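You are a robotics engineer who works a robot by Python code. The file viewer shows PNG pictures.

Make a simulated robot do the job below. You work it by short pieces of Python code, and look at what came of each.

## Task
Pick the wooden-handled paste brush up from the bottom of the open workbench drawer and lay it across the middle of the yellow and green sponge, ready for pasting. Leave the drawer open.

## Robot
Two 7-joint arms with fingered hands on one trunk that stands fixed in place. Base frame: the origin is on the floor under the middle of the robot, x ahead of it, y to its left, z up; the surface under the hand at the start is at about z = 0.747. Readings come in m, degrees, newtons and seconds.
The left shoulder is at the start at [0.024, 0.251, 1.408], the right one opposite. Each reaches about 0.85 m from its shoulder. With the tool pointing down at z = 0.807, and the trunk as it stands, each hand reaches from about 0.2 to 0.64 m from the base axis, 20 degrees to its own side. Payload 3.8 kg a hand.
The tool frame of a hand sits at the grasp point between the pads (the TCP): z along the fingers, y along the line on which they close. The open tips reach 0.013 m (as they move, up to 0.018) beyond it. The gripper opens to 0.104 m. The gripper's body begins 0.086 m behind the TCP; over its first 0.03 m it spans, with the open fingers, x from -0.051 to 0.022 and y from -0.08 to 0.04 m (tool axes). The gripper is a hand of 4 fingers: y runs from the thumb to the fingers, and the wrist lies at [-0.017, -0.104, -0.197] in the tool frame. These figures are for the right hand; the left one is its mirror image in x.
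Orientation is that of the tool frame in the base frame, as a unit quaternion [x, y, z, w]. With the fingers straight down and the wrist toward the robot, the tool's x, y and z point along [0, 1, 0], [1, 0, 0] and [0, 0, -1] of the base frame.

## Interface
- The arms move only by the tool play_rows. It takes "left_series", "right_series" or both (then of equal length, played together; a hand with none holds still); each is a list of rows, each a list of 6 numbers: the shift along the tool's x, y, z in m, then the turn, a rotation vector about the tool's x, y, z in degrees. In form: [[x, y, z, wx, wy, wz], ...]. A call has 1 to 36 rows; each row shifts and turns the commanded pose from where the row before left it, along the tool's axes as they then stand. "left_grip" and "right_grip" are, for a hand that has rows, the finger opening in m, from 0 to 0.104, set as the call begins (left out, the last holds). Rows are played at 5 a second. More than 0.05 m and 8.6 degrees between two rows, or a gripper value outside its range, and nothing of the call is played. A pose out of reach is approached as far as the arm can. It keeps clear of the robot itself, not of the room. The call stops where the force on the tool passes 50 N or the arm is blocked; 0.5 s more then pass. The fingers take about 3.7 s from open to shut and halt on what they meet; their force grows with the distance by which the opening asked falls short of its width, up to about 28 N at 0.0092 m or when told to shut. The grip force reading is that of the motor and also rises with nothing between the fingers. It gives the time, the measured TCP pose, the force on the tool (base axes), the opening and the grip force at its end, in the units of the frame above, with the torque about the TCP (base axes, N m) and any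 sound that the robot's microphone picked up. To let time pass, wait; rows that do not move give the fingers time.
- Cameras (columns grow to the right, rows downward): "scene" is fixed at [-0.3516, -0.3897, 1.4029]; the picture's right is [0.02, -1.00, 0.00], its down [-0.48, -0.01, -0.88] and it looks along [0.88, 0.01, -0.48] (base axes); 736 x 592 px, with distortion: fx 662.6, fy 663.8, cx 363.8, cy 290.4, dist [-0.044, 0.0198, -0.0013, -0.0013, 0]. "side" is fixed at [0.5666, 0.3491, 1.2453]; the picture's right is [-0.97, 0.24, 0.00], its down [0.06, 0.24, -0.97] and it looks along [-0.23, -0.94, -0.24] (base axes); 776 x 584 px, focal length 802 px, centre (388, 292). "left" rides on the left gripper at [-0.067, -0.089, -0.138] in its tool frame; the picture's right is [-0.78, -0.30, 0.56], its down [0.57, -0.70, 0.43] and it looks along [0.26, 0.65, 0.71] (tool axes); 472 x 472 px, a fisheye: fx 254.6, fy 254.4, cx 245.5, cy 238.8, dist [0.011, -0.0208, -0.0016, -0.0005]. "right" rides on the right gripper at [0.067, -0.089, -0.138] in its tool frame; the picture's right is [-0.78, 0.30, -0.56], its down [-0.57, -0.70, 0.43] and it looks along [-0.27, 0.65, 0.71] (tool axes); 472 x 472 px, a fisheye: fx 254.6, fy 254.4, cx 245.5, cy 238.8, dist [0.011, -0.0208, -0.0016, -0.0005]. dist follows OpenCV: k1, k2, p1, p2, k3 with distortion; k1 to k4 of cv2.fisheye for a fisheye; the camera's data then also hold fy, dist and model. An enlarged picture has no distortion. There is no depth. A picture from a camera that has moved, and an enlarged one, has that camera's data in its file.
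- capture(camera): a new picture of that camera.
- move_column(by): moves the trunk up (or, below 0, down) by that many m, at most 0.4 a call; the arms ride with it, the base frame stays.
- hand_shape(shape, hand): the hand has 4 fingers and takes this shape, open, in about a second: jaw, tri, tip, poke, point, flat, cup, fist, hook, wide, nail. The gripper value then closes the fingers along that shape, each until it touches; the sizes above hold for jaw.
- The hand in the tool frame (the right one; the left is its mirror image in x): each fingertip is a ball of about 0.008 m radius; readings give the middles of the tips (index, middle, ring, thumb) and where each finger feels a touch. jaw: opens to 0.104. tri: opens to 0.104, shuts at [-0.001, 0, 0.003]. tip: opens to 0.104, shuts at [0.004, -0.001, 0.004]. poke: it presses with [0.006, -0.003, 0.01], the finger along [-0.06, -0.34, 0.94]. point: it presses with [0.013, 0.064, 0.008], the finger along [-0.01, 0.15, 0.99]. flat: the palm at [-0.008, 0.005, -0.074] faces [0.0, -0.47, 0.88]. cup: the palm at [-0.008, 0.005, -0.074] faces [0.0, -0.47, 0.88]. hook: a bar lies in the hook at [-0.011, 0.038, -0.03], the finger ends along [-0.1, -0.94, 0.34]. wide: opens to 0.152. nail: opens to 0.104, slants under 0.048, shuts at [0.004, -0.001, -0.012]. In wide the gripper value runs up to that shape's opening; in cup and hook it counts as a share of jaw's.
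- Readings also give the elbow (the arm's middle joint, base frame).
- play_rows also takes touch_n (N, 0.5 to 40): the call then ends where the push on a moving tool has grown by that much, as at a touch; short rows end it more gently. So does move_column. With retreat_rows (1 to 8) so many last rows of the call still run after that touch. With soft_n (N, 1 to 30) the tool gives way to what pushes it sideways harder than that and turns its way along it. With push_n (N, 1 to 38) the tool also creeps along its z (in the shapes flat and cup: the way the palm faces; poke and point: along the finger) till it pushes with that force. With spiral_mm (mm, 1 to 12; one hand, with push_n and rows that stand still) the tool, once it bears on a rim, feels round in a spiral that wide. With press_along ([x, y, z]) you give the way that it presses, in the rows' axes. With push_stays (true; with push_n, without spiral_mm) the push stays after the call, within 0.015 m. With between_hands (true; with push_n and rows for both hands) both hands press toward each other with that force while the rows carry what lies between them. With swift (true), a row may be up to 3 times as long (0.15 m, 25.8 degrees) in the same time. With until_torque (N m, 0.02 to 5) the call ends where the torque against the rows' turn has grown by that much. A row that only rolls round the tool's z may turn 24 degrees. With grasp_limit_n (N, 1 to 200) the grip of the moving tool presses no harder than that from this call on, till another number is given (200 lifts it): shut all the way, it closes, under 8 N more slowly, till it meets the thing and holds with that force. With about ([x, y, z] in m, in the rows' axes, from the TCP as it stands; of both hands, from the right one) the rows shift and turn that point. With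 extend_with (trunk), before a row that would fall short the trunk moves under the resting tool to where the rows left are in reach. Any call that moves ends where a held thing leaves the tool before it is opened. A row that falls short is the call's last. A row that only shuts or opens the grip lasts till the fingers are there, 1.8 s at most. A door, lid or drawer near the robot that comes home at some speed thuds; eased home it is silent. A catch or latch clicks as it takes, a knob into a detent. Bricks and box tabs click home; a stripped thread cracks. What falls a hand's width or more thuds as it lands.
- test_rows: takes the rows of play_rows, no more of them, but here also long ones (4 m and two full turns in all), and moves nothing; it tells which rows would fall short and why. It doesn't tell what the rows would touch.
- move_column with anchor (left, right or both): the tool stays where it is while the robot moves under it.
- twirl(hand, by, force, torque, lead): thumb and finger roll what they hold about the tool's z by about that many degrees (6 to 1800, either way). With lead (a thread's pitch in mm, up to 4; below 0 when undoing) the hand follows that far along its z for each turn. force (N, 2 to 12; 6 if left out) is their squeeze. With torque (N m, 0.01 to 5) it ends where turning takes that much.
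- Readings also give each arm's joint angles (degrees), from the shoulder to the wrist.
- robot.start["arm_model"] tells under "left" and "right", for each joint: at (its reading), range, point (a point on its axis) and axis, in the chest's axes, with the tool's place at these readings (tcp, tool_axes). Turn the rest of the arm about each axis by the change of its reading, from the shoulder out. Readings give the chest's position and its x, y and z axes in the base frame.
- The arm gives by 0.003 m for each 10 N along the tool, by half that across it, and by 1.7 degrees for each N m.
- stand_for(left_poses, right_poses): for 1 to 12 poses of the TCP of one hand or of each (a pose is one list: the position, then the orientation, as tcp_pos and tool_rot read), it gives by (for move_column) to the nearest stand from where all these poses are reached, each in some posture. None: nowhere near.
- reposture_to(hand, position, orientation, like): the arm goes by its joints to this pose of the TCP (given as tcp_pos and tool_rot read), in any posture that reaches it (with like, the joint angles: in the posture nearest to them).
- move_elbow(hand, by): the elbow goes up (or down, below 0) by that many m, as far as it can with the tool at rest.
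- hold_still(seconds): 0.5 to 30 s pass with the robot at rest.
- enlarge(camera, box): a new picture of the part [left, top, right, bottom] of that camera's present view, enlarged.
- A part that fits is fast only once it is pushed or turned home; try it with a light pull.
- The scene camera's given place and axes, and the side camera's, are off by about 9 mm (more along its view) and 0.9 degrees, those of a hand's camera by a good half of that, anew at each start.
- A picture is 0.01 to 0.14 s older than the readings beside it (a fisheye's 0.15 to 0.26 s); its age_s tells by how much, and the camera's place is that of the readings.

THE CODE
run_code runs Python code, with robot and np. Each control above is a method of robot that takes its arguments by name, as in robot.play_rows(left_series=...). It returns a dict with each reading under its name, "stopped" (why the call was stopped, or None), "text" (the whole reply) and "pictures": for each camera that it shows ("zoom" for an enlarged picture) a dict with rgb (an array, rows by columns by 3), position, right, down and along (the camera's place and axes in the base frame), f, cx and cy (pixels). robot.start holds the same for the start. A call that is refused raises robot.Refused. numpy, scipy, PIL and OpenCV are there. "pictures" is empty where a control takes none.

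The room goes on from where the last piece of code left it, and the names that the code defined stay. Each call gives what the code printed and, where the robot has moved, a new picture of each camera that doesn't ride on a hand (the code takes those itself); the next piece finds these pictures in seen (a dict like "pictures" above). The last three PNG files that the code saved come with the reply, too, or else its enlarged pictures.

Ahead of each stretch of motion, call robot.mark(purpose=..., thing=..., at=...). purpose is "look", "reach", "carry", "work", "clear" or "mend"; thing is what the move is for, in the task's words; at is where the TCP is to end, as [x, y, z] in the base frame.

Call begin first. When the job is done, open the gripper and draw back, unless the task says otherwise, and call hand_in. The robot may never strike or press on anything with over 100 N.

Request:
begin()

```text
The code runs in /workdir/runs/start0.
t: 0.0
left_tcp_pos: [0.3611, -0.0561, 1.1123]
left_tool_rot: [0.707, 0.708, 0.0, -0.002]
left_ft_force: [-0.3, -0.5, 0.4]
left_moment: [-0.02, 0.0, 0.01]
left_width: 0.1034
left_finger_force: 0.0
left_shape: jaw
left_fingertips: [[-0.0116, 0.0593, 0.0023], [0.0103, 0.0604, 0.0043], [0.0347, 0.0597, 0.0003], [0.0003, -0.0598, 0.0013]]
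left_joint angles: [29.5, -4.9, -60.3, 115.3, -10.5, -115.2, 55.5]
left_elbow: [0.1903, 0.1981, 1.1364]
right_tcp_pos: [0.3147, -0.4589, 1.1276]
right_tool_rot: [0.707, 0.708, -0.001, -0.002]
right_ft_force: [-0.7, -0.9, -0.2]
right_moment: [-0.01, 0.0, 0.03]
right_width: 0.1037
right_finger_force: 0.0
right_shape: jaw
right_fingertips: [[0.0114, 0.0593, 0.0032], [-0.0117, 0.06, 0.0038], [-0.0348, 0.0591, 0.0005], [-0.0005, -0.0597, 0.0009]]
right_joint angles: [4.2, 122.1, -48.0, 133.2, 12.5, -17.2, 98.9]
right_elbow: [0.0364, -0.5353, 1.563]
trunk travel left (down, up): [-0.558, 0.198]
chest position: [0.0068, -0.0015, 1.4089]
chest axes: [[0.9999, 0.0004, -0.0125], [-0.0004, 1.0, 0.0017], [0.0125, -0.0017, 0.9999]]
at 0 s; pictures: scene, side
```

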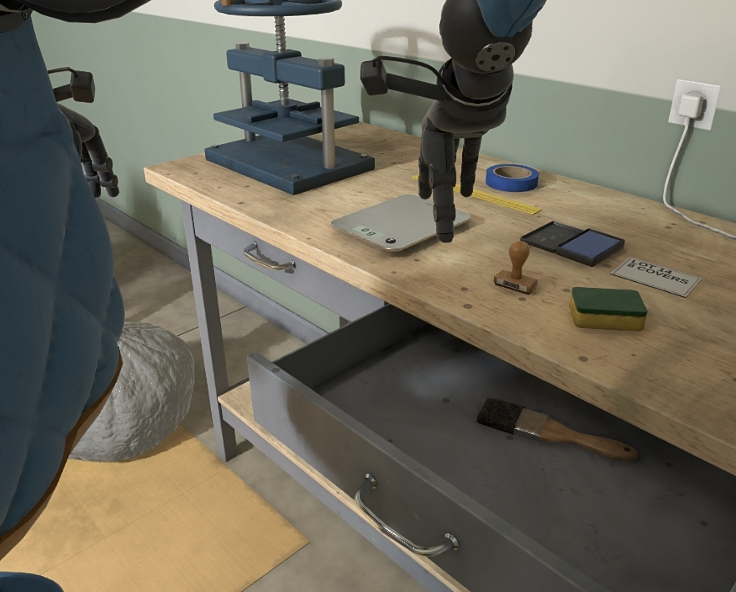

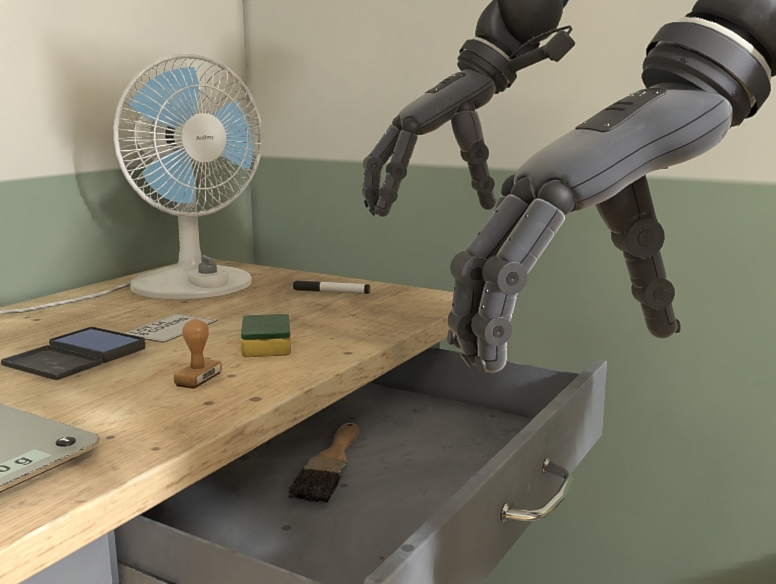

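```python
from PIL import Image
import json
print(robot.start.keys())
for k,v in robot.start['pictures'].items():
    print(k,{a:b for a,b in v.items() if a!='rgb'})
print(robot.start['arm_model'])
z1=robot.enlarge(camera='scene',box=[460,360,660,500])
z2=robot.enlarge(camera='side',box=[260,400,400,520])
print(z1['text'])
for z,n in ((z1,'a'),(z2,'b')):
    p=z['pictures']['zoom']; print({a:b for a,b in p.items() if a!='rgb'},p['rgb'].shape)
    Image.fromarray(p['rgb']).save(n+'.png')
r=robot.capture(camera='right')
p=r['pictures']['right'];print({a:b for a,b in p.items() if a!='rgb'})
Image.fromarray(p['rgb']).resize((944,944),Image.LANCZOS).save('c.png')
```

```text
dict_keys(['stopped', 'text', 't', 'left_tcp_pos', 'left_tool_rot', 'left_ft_force', 'left_moment', 'left_width', 'left_finger_force', 'left_shape', 'left_fingertips', 'left_joint angles', 'left_elbow', 'right_tcp_pos', 'right_tool_rot', 'right_ft_force', 'right_moment', 'right_width', 'right_finger_force', 'right_shape', 'right_fingertips', 'right_joint angles', 'right_elbow', 'trunk travel left (down, up)', 'chest position', 'chest axes', 'pictures', 'arm_model'])
scene {'position': array([-0.3516, -0.3897,  1.4029]), 'right': array([ 0.0151, -0.9999,  0.    ]), 'down': array([-0.4818, -0.0073, -0.8762]), 'along': array([ 0.8761,  0.0133, -0.4819]), 'f': 662.6, 'cx': 363.8, 'cy': 290.4, 'fy': 663.8, 'dist': array([-0.044 ,  0.0198, -0.0013, -0.0013,  0.    ]), 'model': 'radial', 'age_s': 0.028}
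right {'position': array([ 0.2265, -0.3933,  1.2669]), 'right': array([ 0.2977, -0.7765,  0.5553]), 'down': array([-0.7016, -0.5724, -0.4245]), 'along': array([ 0.6474, -0.2632, -0.7152]), 'f': 254.6, 'cx': 245.5, 'cy': 238.8, 'fy': 254.4, 'dist': array([ 0.011 , -0.0208, -0.0016, -0.0005]), 'model': 'fisheye', 'age_s': 0.209}
left {'position': array([ 0.2723, -0.1245,  1.2503]), 'right': array([-0.2967, -0.7752, -0.5578]), 'down': array([-0.7029,  0.5727, -0.422 ]), 'along': array([ 0.6465,  0.2669, -0.7148]), 'f': 254.6, 'cx': 245.5, 'cy': 238.8, 'fy': 254.4, 'dist': array([ 0.011 , -0.0208, -0.0016, -0.0005]), 'model': 'fisheye', 'age_s': 0.173}
side {'position': array([0.5666, 0.3491, 1.2453]), 'right': array([-0.9706,  0.2407,  0.    ]), 'down': array([ 0.0587,  0.2366, -0.9698]), 'along': array([-0.2335, -0.9413, -0.2438]), 'f': 802.3, 'cx': 388.0, 'cy': 292.0, 'age_s': 0.031}
{'left': {'at': [29.53, -4.88, -60.29, 115.34, -10.46, -115.15, 55.51], 'range': [[-66.0, 170.0], [-23.0, 147.0], [-147.0, 147.0], [2.0, 144.0], [-164.0, 164.0], [-115.0, 115.0], [-172.0, 172.0]], 'point': [[0.0176, 0.1841, 0.0005], [0.0176, 0.2531, 0.0004], [0.0653, 0.2447, -0.0834], [0.1881, 0.1996, -0.2696], [0.2201, 0.1154, -0.2268], [0.2496, -0.0353, -0.0949], [0.2832, -0.0353, -0.1384]], 'axis': [[0.0, -1.0, 0.0017], [0.8693, 0.0008, 0.4944], [-0.4926, 0.0866, 0.866], [-0.7758, -0.4945, -0.3918], [-0.1455, 0.7445, -0.6516], [-0.6515, -0.5677, -0.5032], [-0.6121, 0.0015, 0.7908]], 'slides': [False, False, False, False, False, False, False], 'tcp': [0.3565, -0.0524, -0.2901], 'tool_axes': [[-0.0005, 1.0, -0.0022], [0.9999, 0.0005, 0.0129], [0.0129, -0.0022, -0.9999]]}, 'right': {'at': [4.19, 122.05, -47.96, 133.17, 12.45, -17.18, 98.91], 'range': [[-66.0, 170.0], [-23.0, 147.0], [-147.0,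 147.0], [2.0, 144.0], [-164.0, 164.0], [-115.0, 115.0], [-172.0, 172.0]], 'point': [[0.0176, -0.1792, 0.0011], [0.0176, -0.2482, 0.0012], [0.0138, -0.3301, 0.0526], [0.026, -0.5329, 0.1553], [0.0918, -0.5314, 0.0804], [0.2028, -0.4725, -0.0782], [0.2365, -0.4726, -0.1217]], 'axis': [[0.0, -1.0, 0.0017], [-0.9972, -0.0001, -0.0747], [-0.0397, -0.8466, 0.5307], [0.6982, 0.3564, 0.6209], [0.5485, 0.291, -0.7839], [0.781, 0.1566, 0.6046], [0.6122, -0.0007, -0.7907]], 'slides': [False, False, False, False, False, False, False], 'tcp': [0.3098, -0.4559, -0.2734], 'tool_axes': [[-0.001, 1.0, -0.0017], [0.9999, 0.001, 0.0131], [0.0131, -0.0017, -0.9999]]}}
3.61 times; it has an f, cx and cy of its own
{'position': array([-0.3516, -0.3897,  1.4029]), 'right': array([ 0.0151, -0.9999,  0.    ]), 'down': array([-0.4818, -0.0073, -0.8762]), 'along': array([ 0.8761,  0.0133, -0.4819]), 'f': 2389.0, 'cx': -347.8, 'cy': -214.1, 'age_s': 0.028} (589, 736, 3)
{'position': array([0.5666, 0.3491, 1.2453]), 'right': array([-0.9706,  0.2407,  0.    ]), 'down': array([ 0.0587,  0.2366, -0.9698]), 'along': array([-0.2335, -0.9413, -0.2438]), 'f': 3904.3, 'cx': 670.3, 'cy': -525.6, 'age_s': 0.031} (584, 776, 3)
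{'position': array([ 0.2265, -0.3933,  1.2669]), 'right': array([ 0.2977, -0.7765,  0.5553]), 'down': array([-0.7016, -0.5724, -0.4245]), 'along': array([ 0.6474, -0.2632, -0.7152]), 'f': 254.6, 'cx': 245.5, 'cy': 238.8, 'fy': 254.4, 'dist': array([ 0.011 , -0.0208, -0.0016, -0.0005]), 'model': 'fisheye', 'age_s': 0.209}
at 0 s; pictures: a.png, b.png, c.png
```

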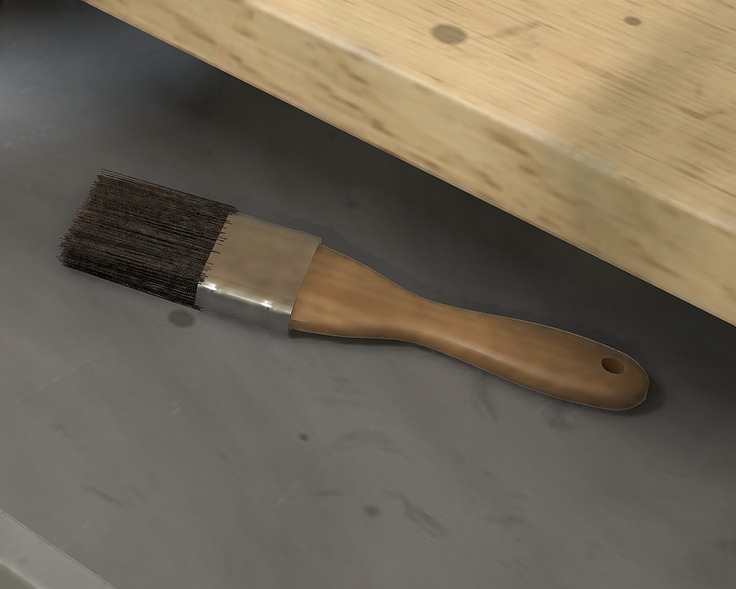

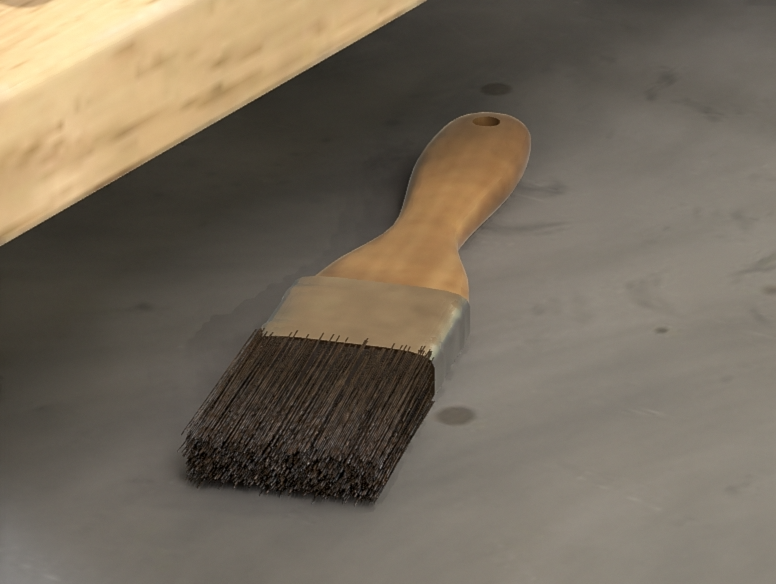

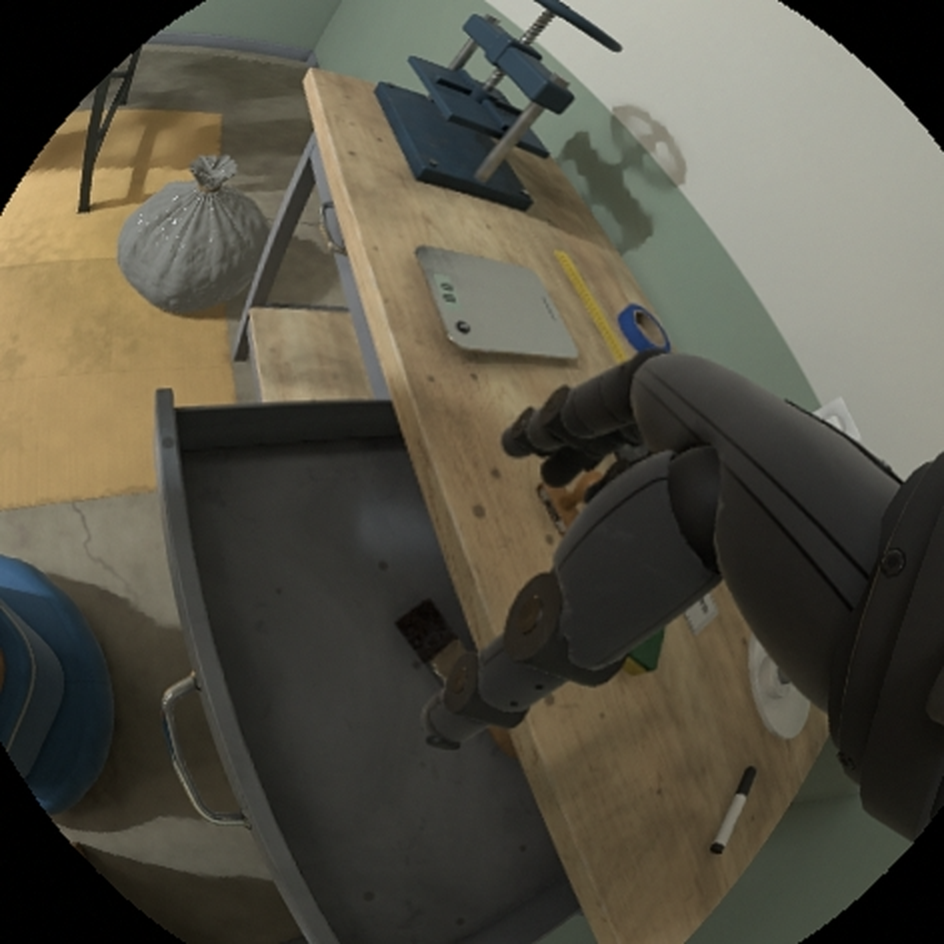

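```python
import cv2
from scipy.spatial.transform import Rotation as R
def ray(p,u,v):
    m=p.get('model')
    K=np.array([[p['f'],0,p['cx']],[0,p.get('fy',p['f']),p['cy']],[0,0,1.]])
    pt=np.array([[[u,v]]],float)
    if m=='fisheye': x,y=cv2.fisheye.undistortPoints(pt,K,np.array(p['dist'],float))[0,0]
    elif m=='radial': x,y=cv2.undistortPoints(pt,K,np.array(p['dist'],float))[0,0]
    else: x,y=(u-p['cx'])/p['f'],(v-p['cy'])/p.get('fy',p['f'])
    d=x*np.array(p['right'])+y*np.array(p['down'])+np.array(p['along'])
    return np.array(p['position']),d/np.linalg.norm(d)
def proj(p,X):
    X=np.atleast_2d(X)-np.array(p['position'])
    c=np.stack([X@p['right'],X@p['down'],X@p['along']],1)
    K=np.array([[p['f'],0,p['cx']],[0,p.get('fy',p['f']),p['cy']],[0,0,1.]])
    m=p.get('model')
    if m=='fisheye': return cv2.fisheye.projectPoints(c[None],np.zeros(3),np.zeros(3),K,np.array(p['dist'],float))[0][0]
    return cv2.projectPoints(c,np.zeros(3),np.zeros(3),K,np.array(p['dist'],float) if m=='radial' else None)[0][:,0]
def tri(*rays):
    A=np.zeros((3,3));b=np.zeros(3)
    for o,d in rays:
        M=np.eye(3)-np.outer(d,d);A+=M;b+=M@o
    X=np.linalg.solve(A,b)
    return X,[round(float(np.linalg.norm(np.cross(X-o,d))),4) for o,d in rays]
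def onz(r,z):
    o,d=r; return o+d*(z-o[2])/d[2]
np.set_printoptions(precision=4,suppress=True)
P0=robot.start['pictures']
A=z1['pictures']['zoom'];B=z2['pictures']['zoom']
print('hole',tri(ray(A,612,365),ray(B,486,121)))
print('spot',tri(ray(A,181,318),ray(B,456,415)))
print('ferrule far/handle corner',tri(ray(A,321,237),ray(B,300,277)))
def zoom(cam,box,name=None):
    p=robot.enlarge(camera=cam,box=box)['pictures']['zoom']
    if name: Image.fromarray(p['rgb']).save(name+'.png')
    return p
SA=zoom('scene',[480,225,680,345],'a')
SB=zoom('side',[160,290,320,400],'b')
Image.fromarray(P0['left']['rgb']).resize((944,944),Image.LANCZOS).save('c.png')
```

```text
hole (array([ 0.3537, -0.7489,  0.7609]), [0.0018, 0.0018])
spot (array([ 0.3938, -0.5914,  0.747 ]), [0.002, 0.002])
ferrule far/handle corner (array([ 0.4262, -0.6531,  0.7624]), [0.0023, 0.0023])
at 0 s; pictures: a.png, b.png, c.png
```

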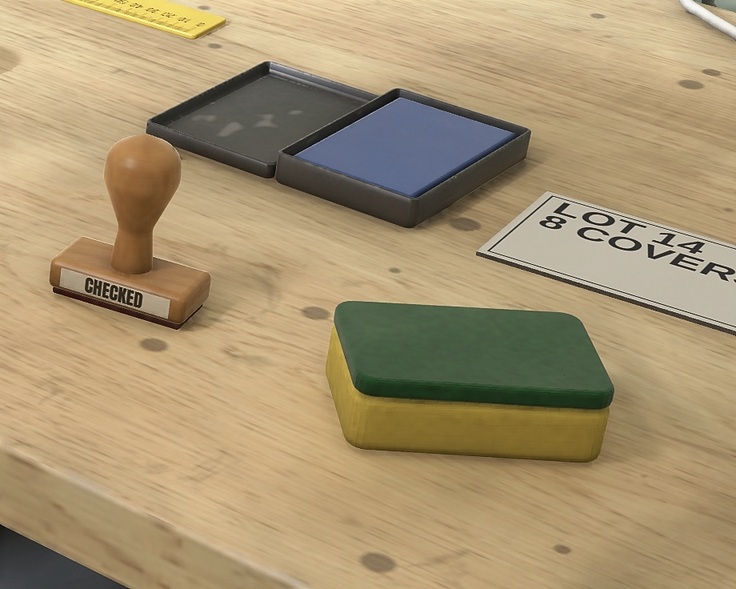

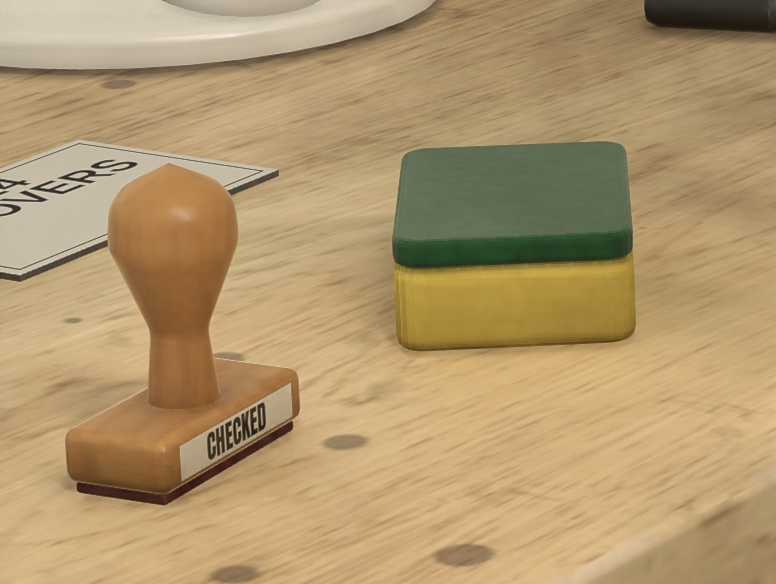

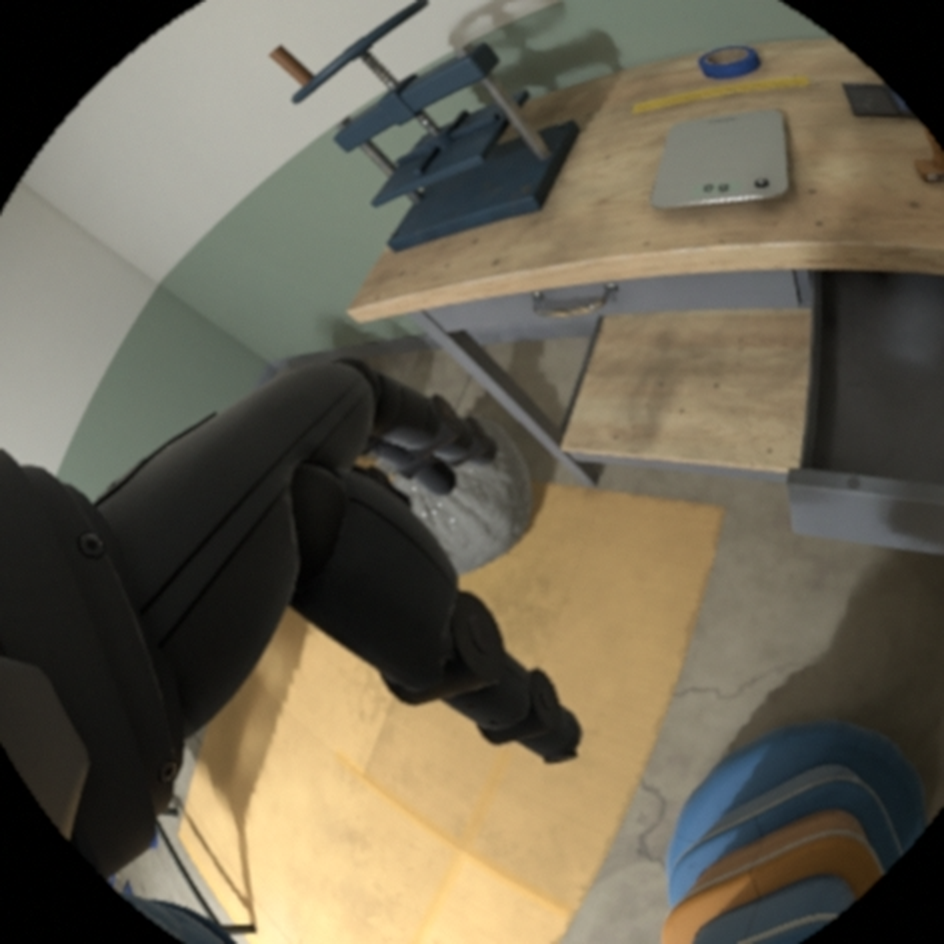

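```python
S0=P0['scene'];D0=P0['side'];H0=P0['right'];L0=P0['left']
print('spot by stamp',tri(ray(SA,153,345),ray(SB,345,442)))
print('spot',tri(ray(SA,316,313),ray(SB,228,357)))
print('spot small',tri(ray(SA,394,270),ray(SB,72,320)))
print('stamp top',tri(ray(SA,143,137),ray(SB,171,165)))
print('card corner',tri(ray(SA,476,252),ray(SB,20,275)))
print('sponge corners')
for a,b in [((333,300),(391,240)),((355,380),(633,230)),((617,393),(625,140)),((580,313),(403,150))]:
    print(tri(ray(SA,*a),ray(SB,*b)))
print('drawer front')
E1=zoom('scene',[230,280,430,440],'a')
E2=zoom('side',[360,280,630,480],'b')
E3=zoom('right',[150,230,350,430],'c')
```

```text
spot by stamp (array([ 0.5301, -0.6177,  0.9016]), [0.0028, 0.0028])
spot (array([ 0.5574, -0.693 ,  0.9023]), [0.0031, 0.0031])
spot small (array([ 0.5992, -0.7384,  0.9017]), [0.003, 0.003])
stamp top (array([ 0.5691, -0.6122,  0.98  ]), [0.0027, 0.0027])
card corner (array([ 0.6141, -0.7792,  0.9034]), [0.0029, 0.0029])
sponge corners
(array([ 0.5121, -0.684 ,  0.9342]), [0.0021, 0.0021])
(array([ 0.4471, -0.6755,  0.9347]), [0.0019, 0.0019])
(array([ 0.4376, -0.772 ,  0.9343]), [0.0029, 0.0029])
(array([ 0.5025, -0.7809,  0.9333]), [0.003, 0.003])
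drawer front
at 0 s; pictures: a.png, b.png, c.png
```

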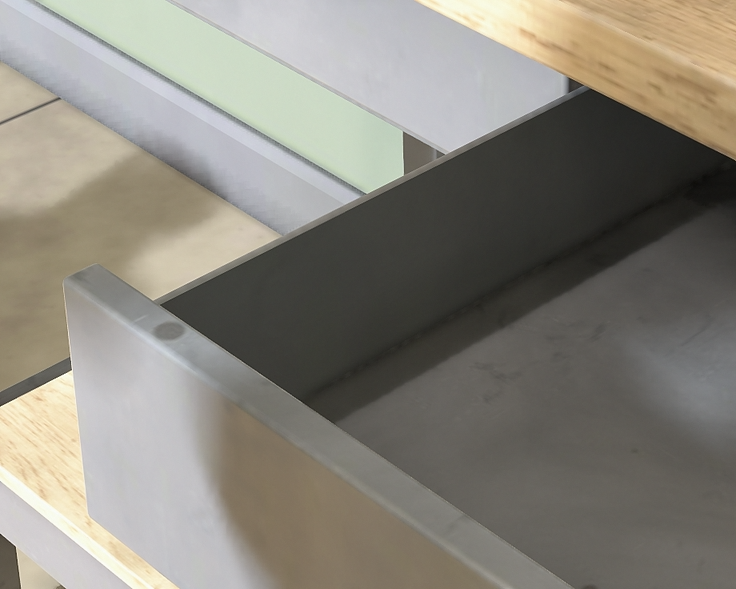

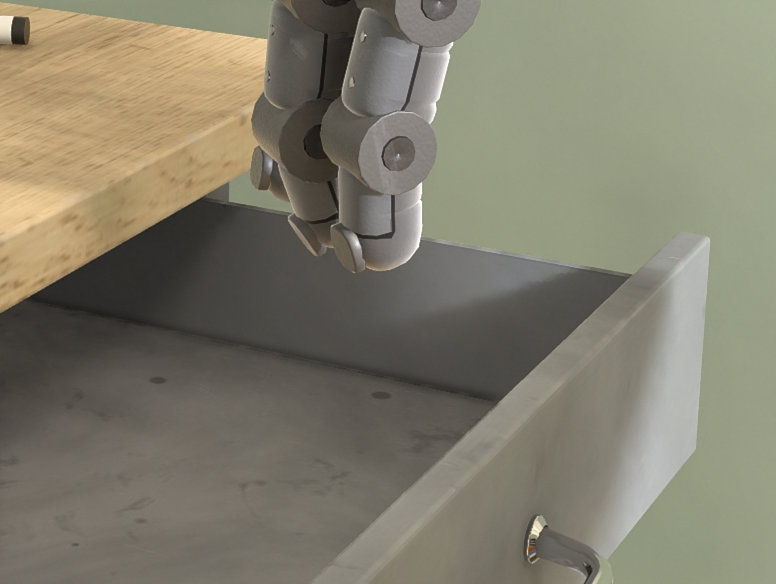

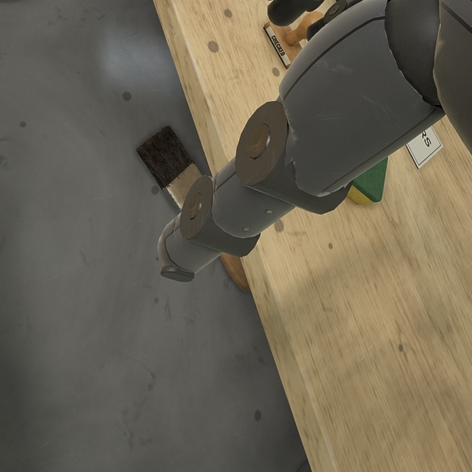

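```python
print('front spot',tri(ray(E1,169,331),ray(D0,408,548),ray(H0,84.5,221)))
print('floor spot',tri(ray(D0,286,527),ray(E3,127,96)), onz(ray(E3,127,96),.747),onz(ray(D0,286,527),.747),onz(ray(S0,445,401),.747))
print('bench spot',onz(ray(E3,213,46),.902),onz(ray(SA,377,562),.902),onz(ray(SB,464,555),.902))
print('bench top edge')
for p,uv in [(S0,(145,168)),(S0,(735,449)),(A,(250,10)),(A,(735,232)),(D0,(0,548)),(E2,(0,245)),(E2,(250,105))]:
    print(onz(ray(p,*uv),.902))
# top down rectification
def rect(p,z,x0=0.0,x1=0.8,y0=-1.1,y1=-0.2,s=1000):
    xs=np.arange(x1,x0,-1/s);ys=np.arange(y1,y0,-1/s)
    X,Y=np.meshgrid(xs,ys,indexing='ij')
    uv=proj(p,np.stack([X.ravel(),Y.ravel(),np.full(X.size,z)],1)).astype(np.float32).reshape(*X.shape,2)
    im=cv2.remap(p['rgb'],uv[...,0],uv[...,1],cv2.INTER_CUBIC)
    step=0.1 if s<=1500 else 0.02
    for x in np.arange(np.ceil(x0/step)*step,x1,step):
        r=int(round((x1-x)*s)); cv2.line(im,(0,r),(im.shape[1],r),(0,255,255),1); cv2.putText(im,'%.2f'%x,(2,r-2),0,.4,(255,255,0))
    for y in np.arange(np.ceil(y0/step)*step,y1,step):
        c=int(round((y1-y)*s)); cv2.line(im,(c,0),(c,im.shape[0]),(0,255,255),1); cv2.putText(im,'%.2f'%y,(c+2,12),0,.4,(255,255,0))
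    return im
Image.fromarray(rect(S0,.902)).save('a.png')
Image.fromarray(rect(H0,.902)).save('b.png')
Image.fromarray(np.vstack([rect(A,.761,.32,.48,-.80,-.54,3000),rect(B,.761,.32,.48,-.80,-.54,3000)])).save('c.png')
```

```text
front spot (array([ 0.4038, -0.2569,  0.8583]), [0.002, 0.0057, 0.0065])
floor spot (array([ 0.4824, -0.5034,  0.7497]), [0.0042, 0.0042]) [ 0.4881 -0.5059  0.747 ] [ 0.4789 -0.503   0.747 ] [ 0.4808 -0.5054  0.747 ]
bench spot [ 0.5133 -0.5298  0.902 ] [ 0.3751 -0.67    0.902 ] [ 0.5063 -0.5237  0.902 ]
bench top edge
[1.1526 0.1526 0.902 ]
[ 0.2014 -0.792   0.902 ]
[ 0.3896 -0.6007  0.902 ]
[ 0.2637 -0.7321  0.902 ]
[ 0.7246 -0.2604  0.902 ]
[ 0.3646 -0.6157  0.902 ]
[ 0.1833 -0.8101  0.902 ]
at 0 s; pictures: a.png, b.png, c.png
```

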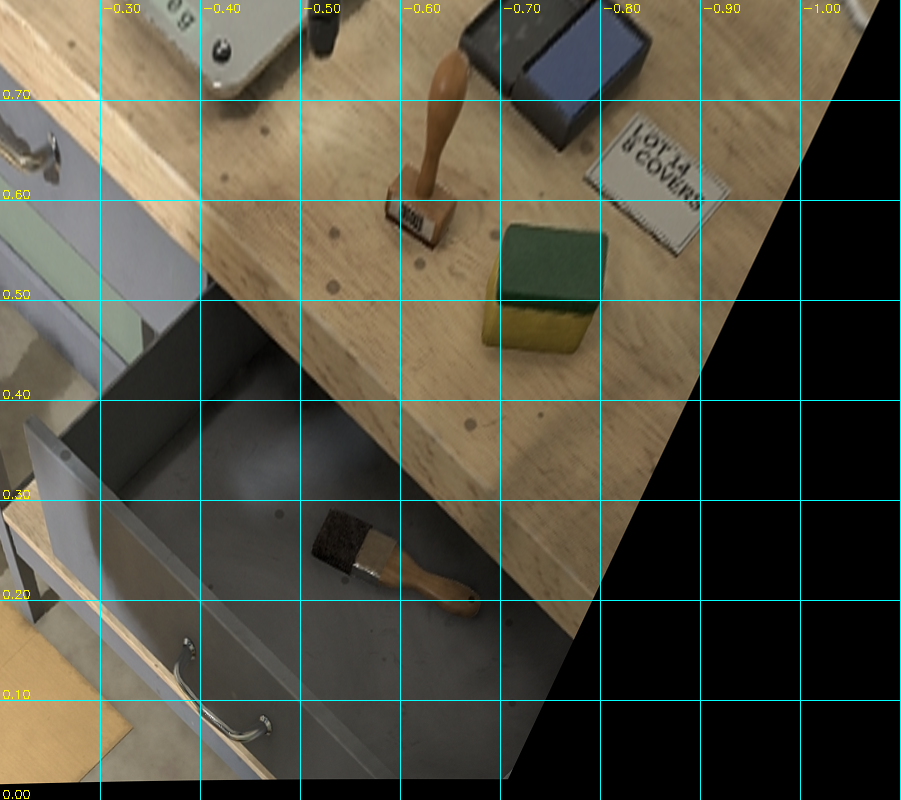

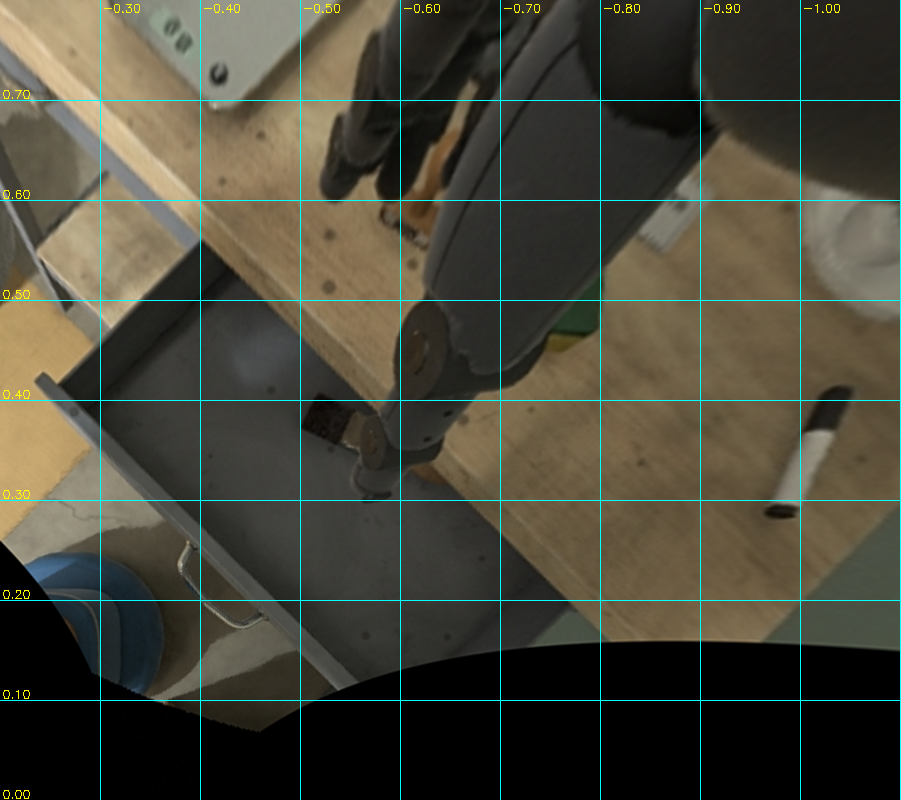

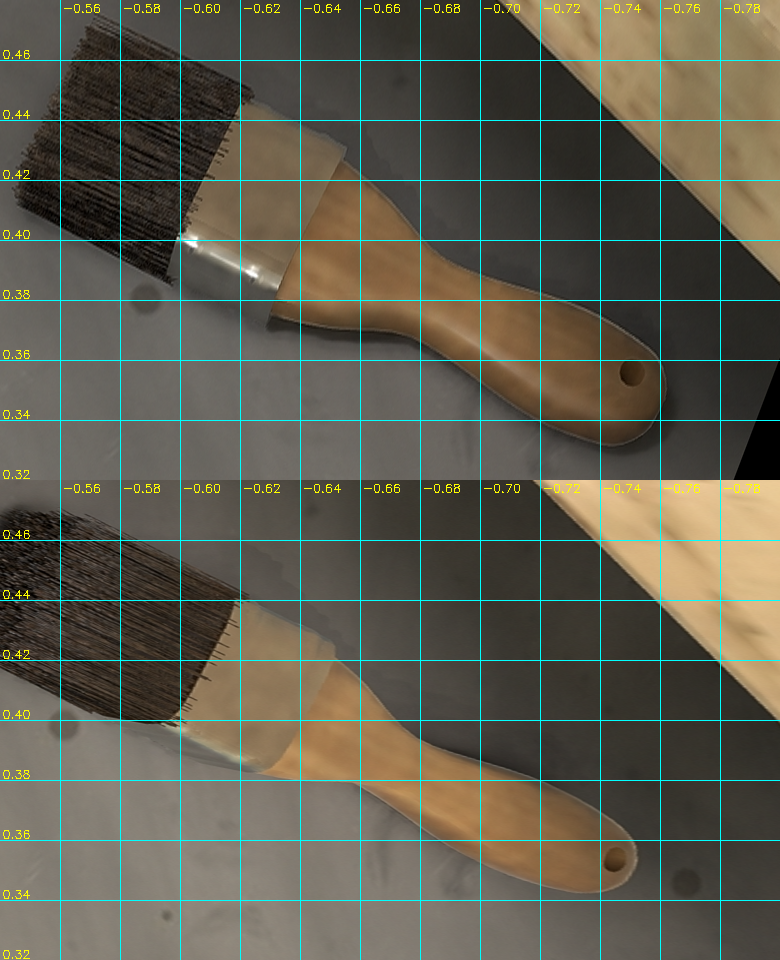

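```python
def rect_plane(p,O,ea,eb,a0,a1,b0,b1,s=2500,step=0.02):
    As=np.arange(a0,a1,1/s);Bs=np.arange(b0,b1,1/s)
    Bm,Am=np.meshgrid(Bs,As,indexing='ij')
    X=O+Am.reshape(-1,1)*ea+Bm.reshape(-1,1)*eb
    uv=proj(p,X).astype(np.float32).reshape(*Am.shape,2)
    im=cv2.remap(p['rgb'],uv[...,0],uv[...,1],cv2.INTER_CUBIC)
    ov=im.copy()
    for b in np.arange(np.ceil(b0/step)*step,b1,step):
        r=int(round((b-b0)*s)); cv2.line(ov,(0,r),(im.shape[1],r),(0,255,255),1)
    for a in np.arange(np.ceil(a0/step)*step,a1,step):
        c=int(round((a-a0)*s)); cv2.line(ov,(c,0),(c,im.shape[0]),(0,255,255),1)
    im=cv2.addWeighted(im,.65,ov,.35,0)
    for b in np.arange(np.ceil(b0/step)*step,b1,step):
        cv2.putText(im,'%.2f'%b,(2,int(round((b-b0)*s))-2),0,.4,(255,0,0))
    for a in np.arange(np.ceil(a0/step)*step,a1,step):
        cv2.putText(im,'%.2f'%a,(int(round((a-a0)*s))+2,12),0,.4,(255,0,0))
    return im
st=robot.start
pr=np.array(st['right_tcp_pos']);Rr=R.from_quat(st['right_tool_rot']).as_matrix()
pl=np.array(st['left_tcp_pos']);Rl=R.from_quat(st['left_tool_rot']).as_matrix()
HZ=zoom('side',[330,0,620,240])
im=HZ['rgb'].copy()
for t in st['right_fingertips']:
    u,v=proj(HZ,pr+Rr@t)[0]; cv2.circle(im,(int(u),int(v)),int(HZ['f']*.008/.85),(255,0,0),1); print(u,v)
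Image.fromarray(im).save('a.png')
HL=zoom('side',[420,130,720,390])
im=HL['rgb'].copy()
for t in st['left_fingertips']:
    X=pl+Rl@t
    u,v=proj(HL,X)[0]; cv2.circle(im,(int(u),int(v)),int(HL['f']*.008/np.linalg.norm(X-HL['position'])),(255,0,0),1); print(u,v)
Image.fromarray(im).save('b.png')
HS=zoom('scene',[350,50,550,250])
im=HS['rgb'].copy()
for t in st['right_fingertips']:
    X=pr+Rr@t
    u,v=proj(HS,X)[0]; cv2.circle(im,(int(u),int(v)),int(HS['f']*.008/np.linalg.norm(X-HS['position'])),(255,0,0),1); print(u,v)
Image.fromarray(im).save('c.png')
```

```text
165.04201064893286 515.6156675967029
150.8665818498197 509.53118997576826
140.83099380945322 494.8712178420815
420.26600956927444 495.9212390527258
142.3323196813726 458.9516805795606
167.31796409279875 492.62566172947027
206.61051957001294 507.7203290686756
585.1893011047697 434.6671019311151
286.1715589933257 442.4141880913213
344.1564848530289 443.57389084710957
403.23518373582885 436.9007006373931
343.7103604299301 560.7575288131093
at 0 s; pictures: a.png, b.png, c.png
```

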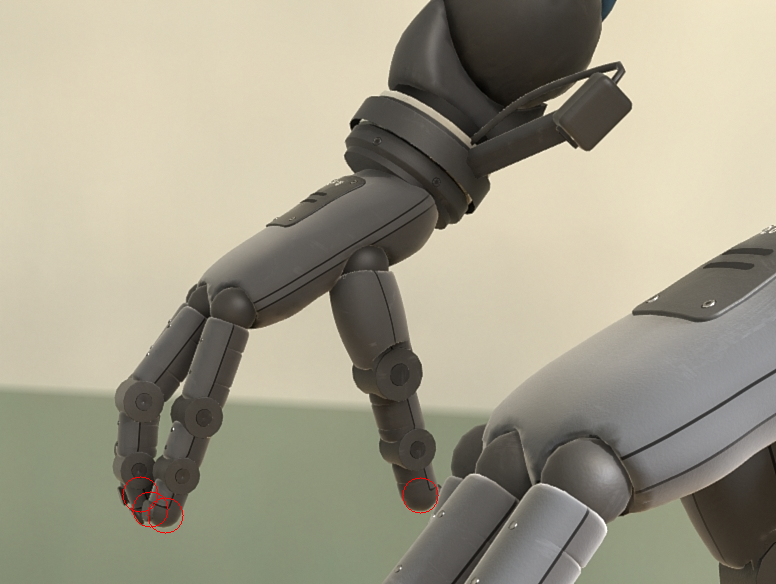

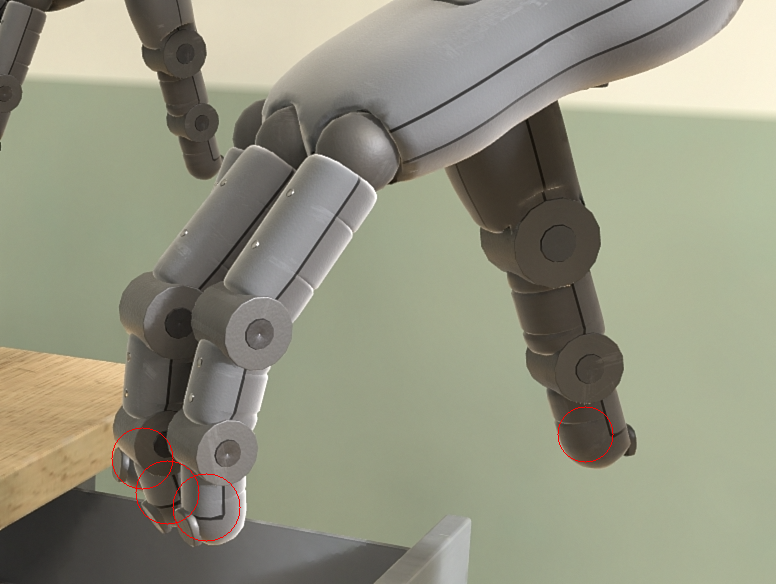

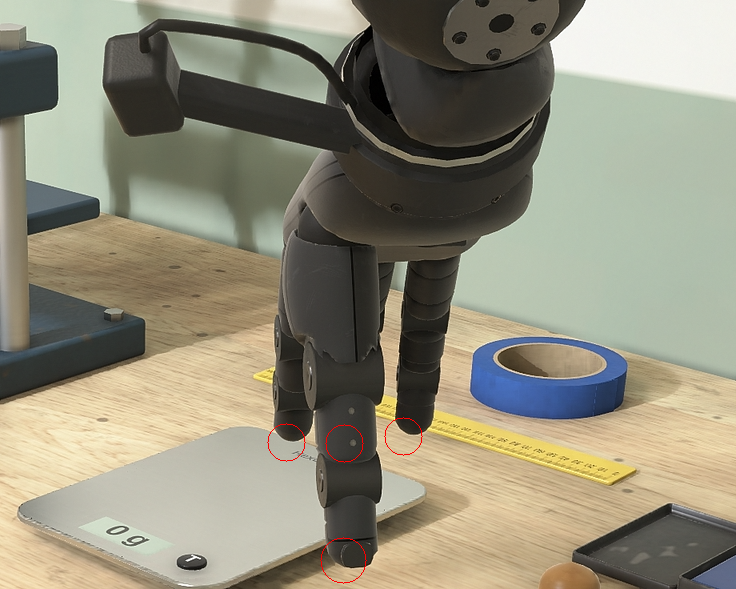

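```python
from scipy.optimize import least_squares
def adj(p,x):
    q=dict(p);Rm=R.from_rotvec(x[3:6]).as_matrix()
    q['position']=np.array(p['position'])+x[:3]
    for k in('right','down','along'): q[k]=Rm@np.array(p[k])
    return q
tipsR=[pr+Rr@t for t in st['right_fingertips']];tipsL=[pl+Rl@t for t in st['left_fingertips']]
# cam idx 0 scene,1 side,2 right hand at start
known=[(1,HZ,(166,510),tipsR[0]),(1,HZ,(420,497),tipsR[3]),(1,HL,(210,510),tipsL[2]),(1,HL,(591,435),tipsL[3]),
       (0,HS,(291,423),tipsR[0]),(0,HS,(414,417),tipsR[2]),(0,HS,(351,546),tipsR[3]),(2,H0,(258,221),tipsR[0])]
pts={'hole':(None,[(0,A,(612,365)),(1,B,(486,121))]),
'fs1':('f',[(0,A,(181,318)),(1,B,(456,415))]),
'fs2':('f',[(0,S0,(445,401)),(1,D0,(286,527)),(2,E3,(127,96))]),
'fs3':('f',[(0,A,(304,437)),(1,B,(661,330))]),
'fs4':('f',[(1,E2,(158,380)),(2,E3,(258,415))]),
'b1':('b',[(0,SA,(153,345)),(1,SB,(345,442)),(2,E3,(276,72))]),
'b2':('b',[(0,SA,(394,270)),(1,SB,(72,320))]),
'b3':('b',[(0,S0,(467,306)),(1,SB,(464,555)),(2,E3,(213,46))]),
'b4':('b',[(0,SA,(377,562)),(2,E3,(279,226))]),
'b5':('b',[(0,SA,(562,549)),(2,E3,(330,245))]),
'card':(None,[(0,SA,(476,252)),(1,SB,(20,275))]),
'front':(None,[(0,E1,(169,331)),(1,D0,(408,548)),(2,H0,(84.5,221))])}
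names=list(pts)
X0=np.concatenate([np.zeros(18),[.902]]+[tri(*[ray(p,*uv) for c,p,uv in pts[n][1]])[0] for n in names])
def res(x):
    r=[]
    for c in range(3):
        s=1 if c<2 else .55
        r+=list(x[6*c:6*c+3]/(.006*s))+list(x[6*c+3:6*c+6]/(np.radians(.55)*s))
    def e(c,p,uv,X,s):
        o,d=ray(adj(p,x[6*c:6*c+6]),*uv); return list(np.cross(X-o,d)/s)
    for c,p,uv,X in known: r+=e(c,p,uv,X,.0015)
    for i,n in enumerate(names):
        X=x[19+3*i:22+3*i]
        for c,p,uv in pts[n][1]: r+=e(c,p,uv,X,.001)
        if pts[n][0]=='f': r.append((X[2]-.747)/.002)
        if pts[n][0]=='b': r.append((X[2]-x[18])/.0005)
    return np.array(r)
sol=least_squares(res,X0);x=sol.x;CAL=x.copy()
print(sol.cost,x[:18].reshape(3,6),x[18])
for i,n in enumerate(names): print(n,x[19+3*i:22+3*i])
sc=lambda p:adj(p,CAL[:6]); sd=lambda p:adj(p,CAL[6:12]); h0=lambda p:adj(p,CAL[12:18])
Image.fromarray(rect_plane(sd(HZ),pr+Rr[:,0]*-0.01,Rr[:,1],Rr[:,2],-.18,.1,-.24,.03,3000)).save('a.png')
F1=zoom('side',[0,460,200,584],'b')
F2=zoom('scene',[130,150,330,310],'c')
```

```text
11.448577486419572 [[ 0.009  -0.0004 -0.0097 -0.0006  0.0014  0.0028]
 [ 0.     -0.0028 -0.0002  0.0014  0.0005 -0.0001]
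 [-0.0078  0.0031  0.003   0.0007  0.0062 -0.0004]] 0.8996853772048475
hole [ 0.3538 -0.7435  0.7608]
fs1 [ 0.3933 -0.5882  0.7466]
fs2 [ 0.4782 -0.5028  0.7461]
fs3 [ 0.3283 -0.6229  0.7466]
fs4 [ 0.2368 -0.8041  0.7475]
b1 [ 0.5288 -0.6136  0.8996]
b2 [ 0.5977 -0.7328  0.8997]
b3 [ 0.506  -0.5279  0.8997]
b4 [ 0.3716 -0.6641  0.8998]
b5 [ 0.382  -0.7329  0.8996]
card [ 0.6125 -0.7731  0.9014]
front [ 0.3996 -0.256   0.8568]
at 0 s; pictures: a.png, b.png, c.png
```

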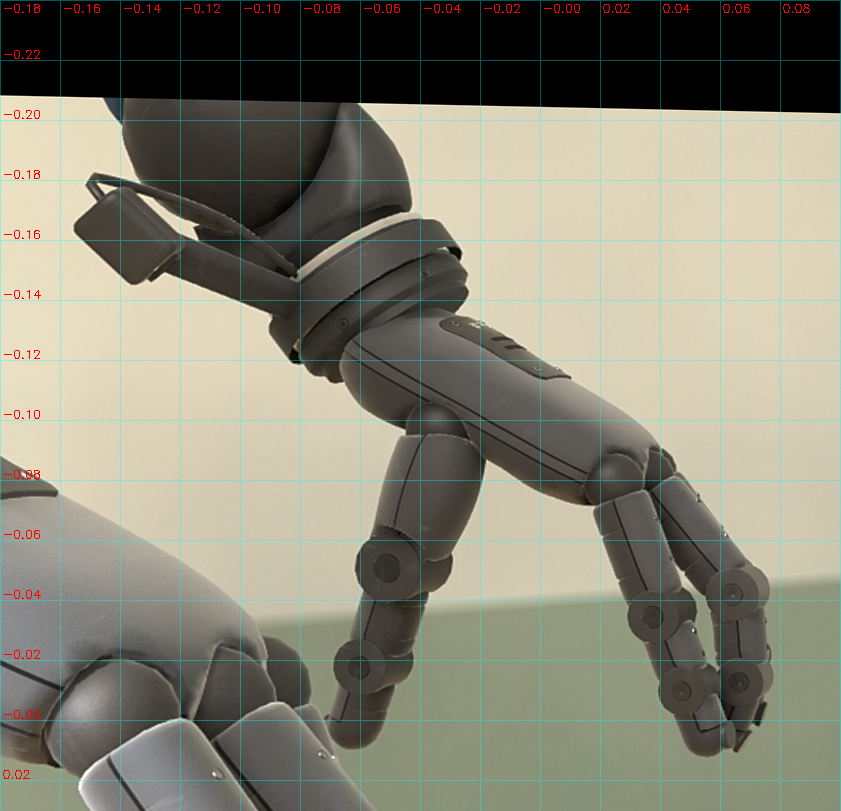

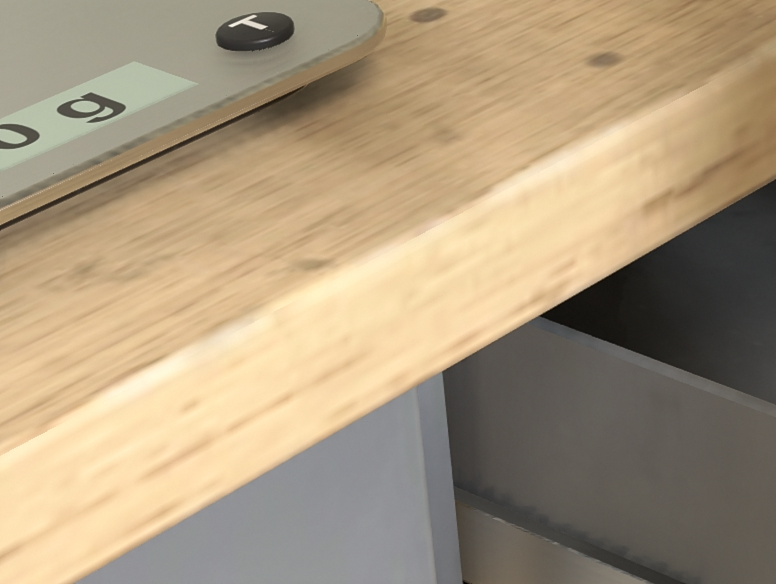

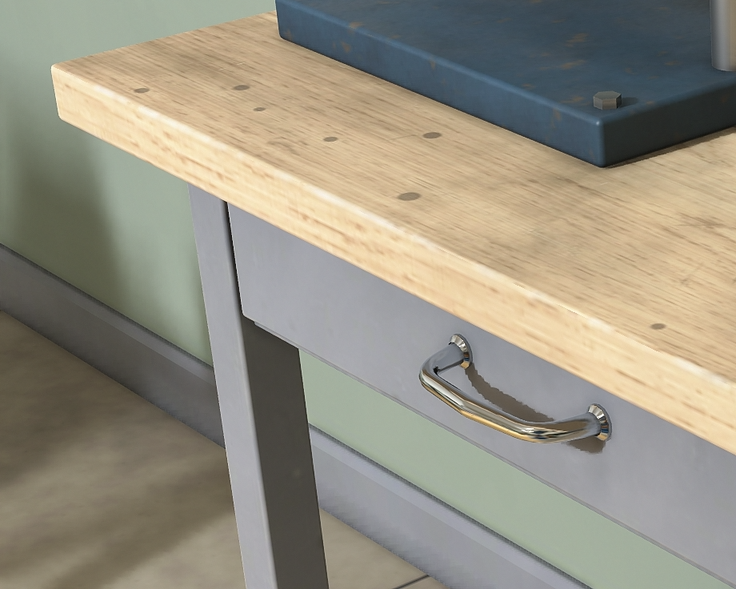

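```python
for z in (.86,.865):
    print(z)
    for p,uv in [(sc(A),(84,0)),(sc(A),(735,324)),(sc(F2),(60,118)),(sc(F2),(735,456)),(sd(B),(0,245)),(sd(B),(427,0)),(sd(F1),(72,583)),(sd(F1),(775,180)),(h0(E3),(152,0)),(h0(E3),(312,471))]:
        X=onz(ray(p,*uv),z); print(X,(X[0]-X[1])/2**.5)
print('brush')
for n,a,b in [('fer far/handle',(321,237),(300,277)),('fer far/bristle',(233,211),(262,329)),('fer near/handle',(296,303),(463,296)),('fer near/bristle',(201,280),(430,351))]:
    X,e=tri(ray(sc(A),*a),ray(sd(B),*b));print(n,X,e,(X[0]-X[1])/2**.5)
cs=[]
for a,b in [((333,300),(391,240)),((355,380),(633,230)),((617,393),(625,140)),((580,313),(403,150))]:
    X,e=tri(ray(sc(SA),*a),ray(sd(SB),*b));print(X,e);cs.append(X)
SP=np.mean(cs,0);print(SP)
Image.fromarray(np.vstack([rect(sc(A),.762,.32,.48,-.80,-.54,3000),rect(sd(B),.762,.32,.48,-.80,-.54,3000)])).save('c.png')
print('drawer right corner',onz(ray(sd(E2),681,232),.857),onz(ray(sd(E2),500,400),.747),onz(ray(sd(E2),40,301),.747))
print('drawer left corner',onz(ray(sc(E1),98,264),.857))
```

```text
0.86
[ 0.4507 -0.5478  0.86  ] 0.7060130082285588
[ 0.2648 -0.7349  0.86  ] 0.706894619552272
[1.1467 0.1542 0.86  ] 0.7017971988187849
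[ 0.6813 -0.3127  0.86  ] 0.7028284376663624
[ 0.5176 -0.4788  0.86  ] 0.7045790958589727
[ 0.397 -0.601  0.86 ] 0.7057189007243705
[ 0.7176 -0.2754  0.86  ] 0.7021241782231801
[ 0.5729 -0.4216  0.86  ] 0.7032001797712565
[ 0.54   -0.4509  0.86  ] 0.7006683151616541
[ 0.2128 -0.785   0.86  ] 0.7055533535399744
0.865
[ 0.4432 -0.5463  0.865 ] 0.6997070486647463
[ 0.2591 -0.7317  0.865 ] 0.7005803927683779
[1.1327 0.1491 0.865 ] 0.6955307725768293
[ 0.6717 -0.3134  0.865 ] 0.6965523410875131
[ 0.5182 -0.4681  0.865 ] 0.6974542714530942
[ 0.3992 -0.5887  0.865 ] 0.6985792787140597
[ 0.7156 -0.2673  0.865 ] 0.6950312249745417
[ 0.5728 -0.4116  0.865 ] 0.696093257249666
[ 0.5361 -0.4501  0.865 ] 0.6973736682380292
[ 0.2129 -0.7801  0.865 ] 0.7021991256817552
brush
fer far/handle [ 0.4257 -0.6491  0.7618] [0.0003, 0.0003] 0.759995908694809
fer far/bristle [ 0.4407 -0.6164  0.7632] [0.0003, 0.0003] 0.7474429238753637
fer near/handle [ 0.384  -0.6294  0.7616] [0.0014, 0.0014] 0.7165910270857939
fer near/bristle [ 0.3986 -0.5956  0.7619] [0.0001, 0.0001] 0.7030139095460332
[ 0.5112 -0.6793  0.932 ] [0.0007, 0.0007]
[ 0.4465 -0.6709  0.9326] [0.0007, 0.0007]
[ 0.4373 -0.7661  0.9324] [0.0002, 0.0002]
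[ 0.5017 -0.7748  0.9313] [0.0002, 0.0002]
[ 0.4742 -0.7228  0.9321]
drawer right corner [-0.0069 -0.6758  0.857 ] [ 0.0628 -0.7336  0.747 ] [ 0.272  -0.9413  0.747 ]
drawer left corner [ 0.4434 -0.2222  0.857 ]
at 0 s; pictures: c.png
```

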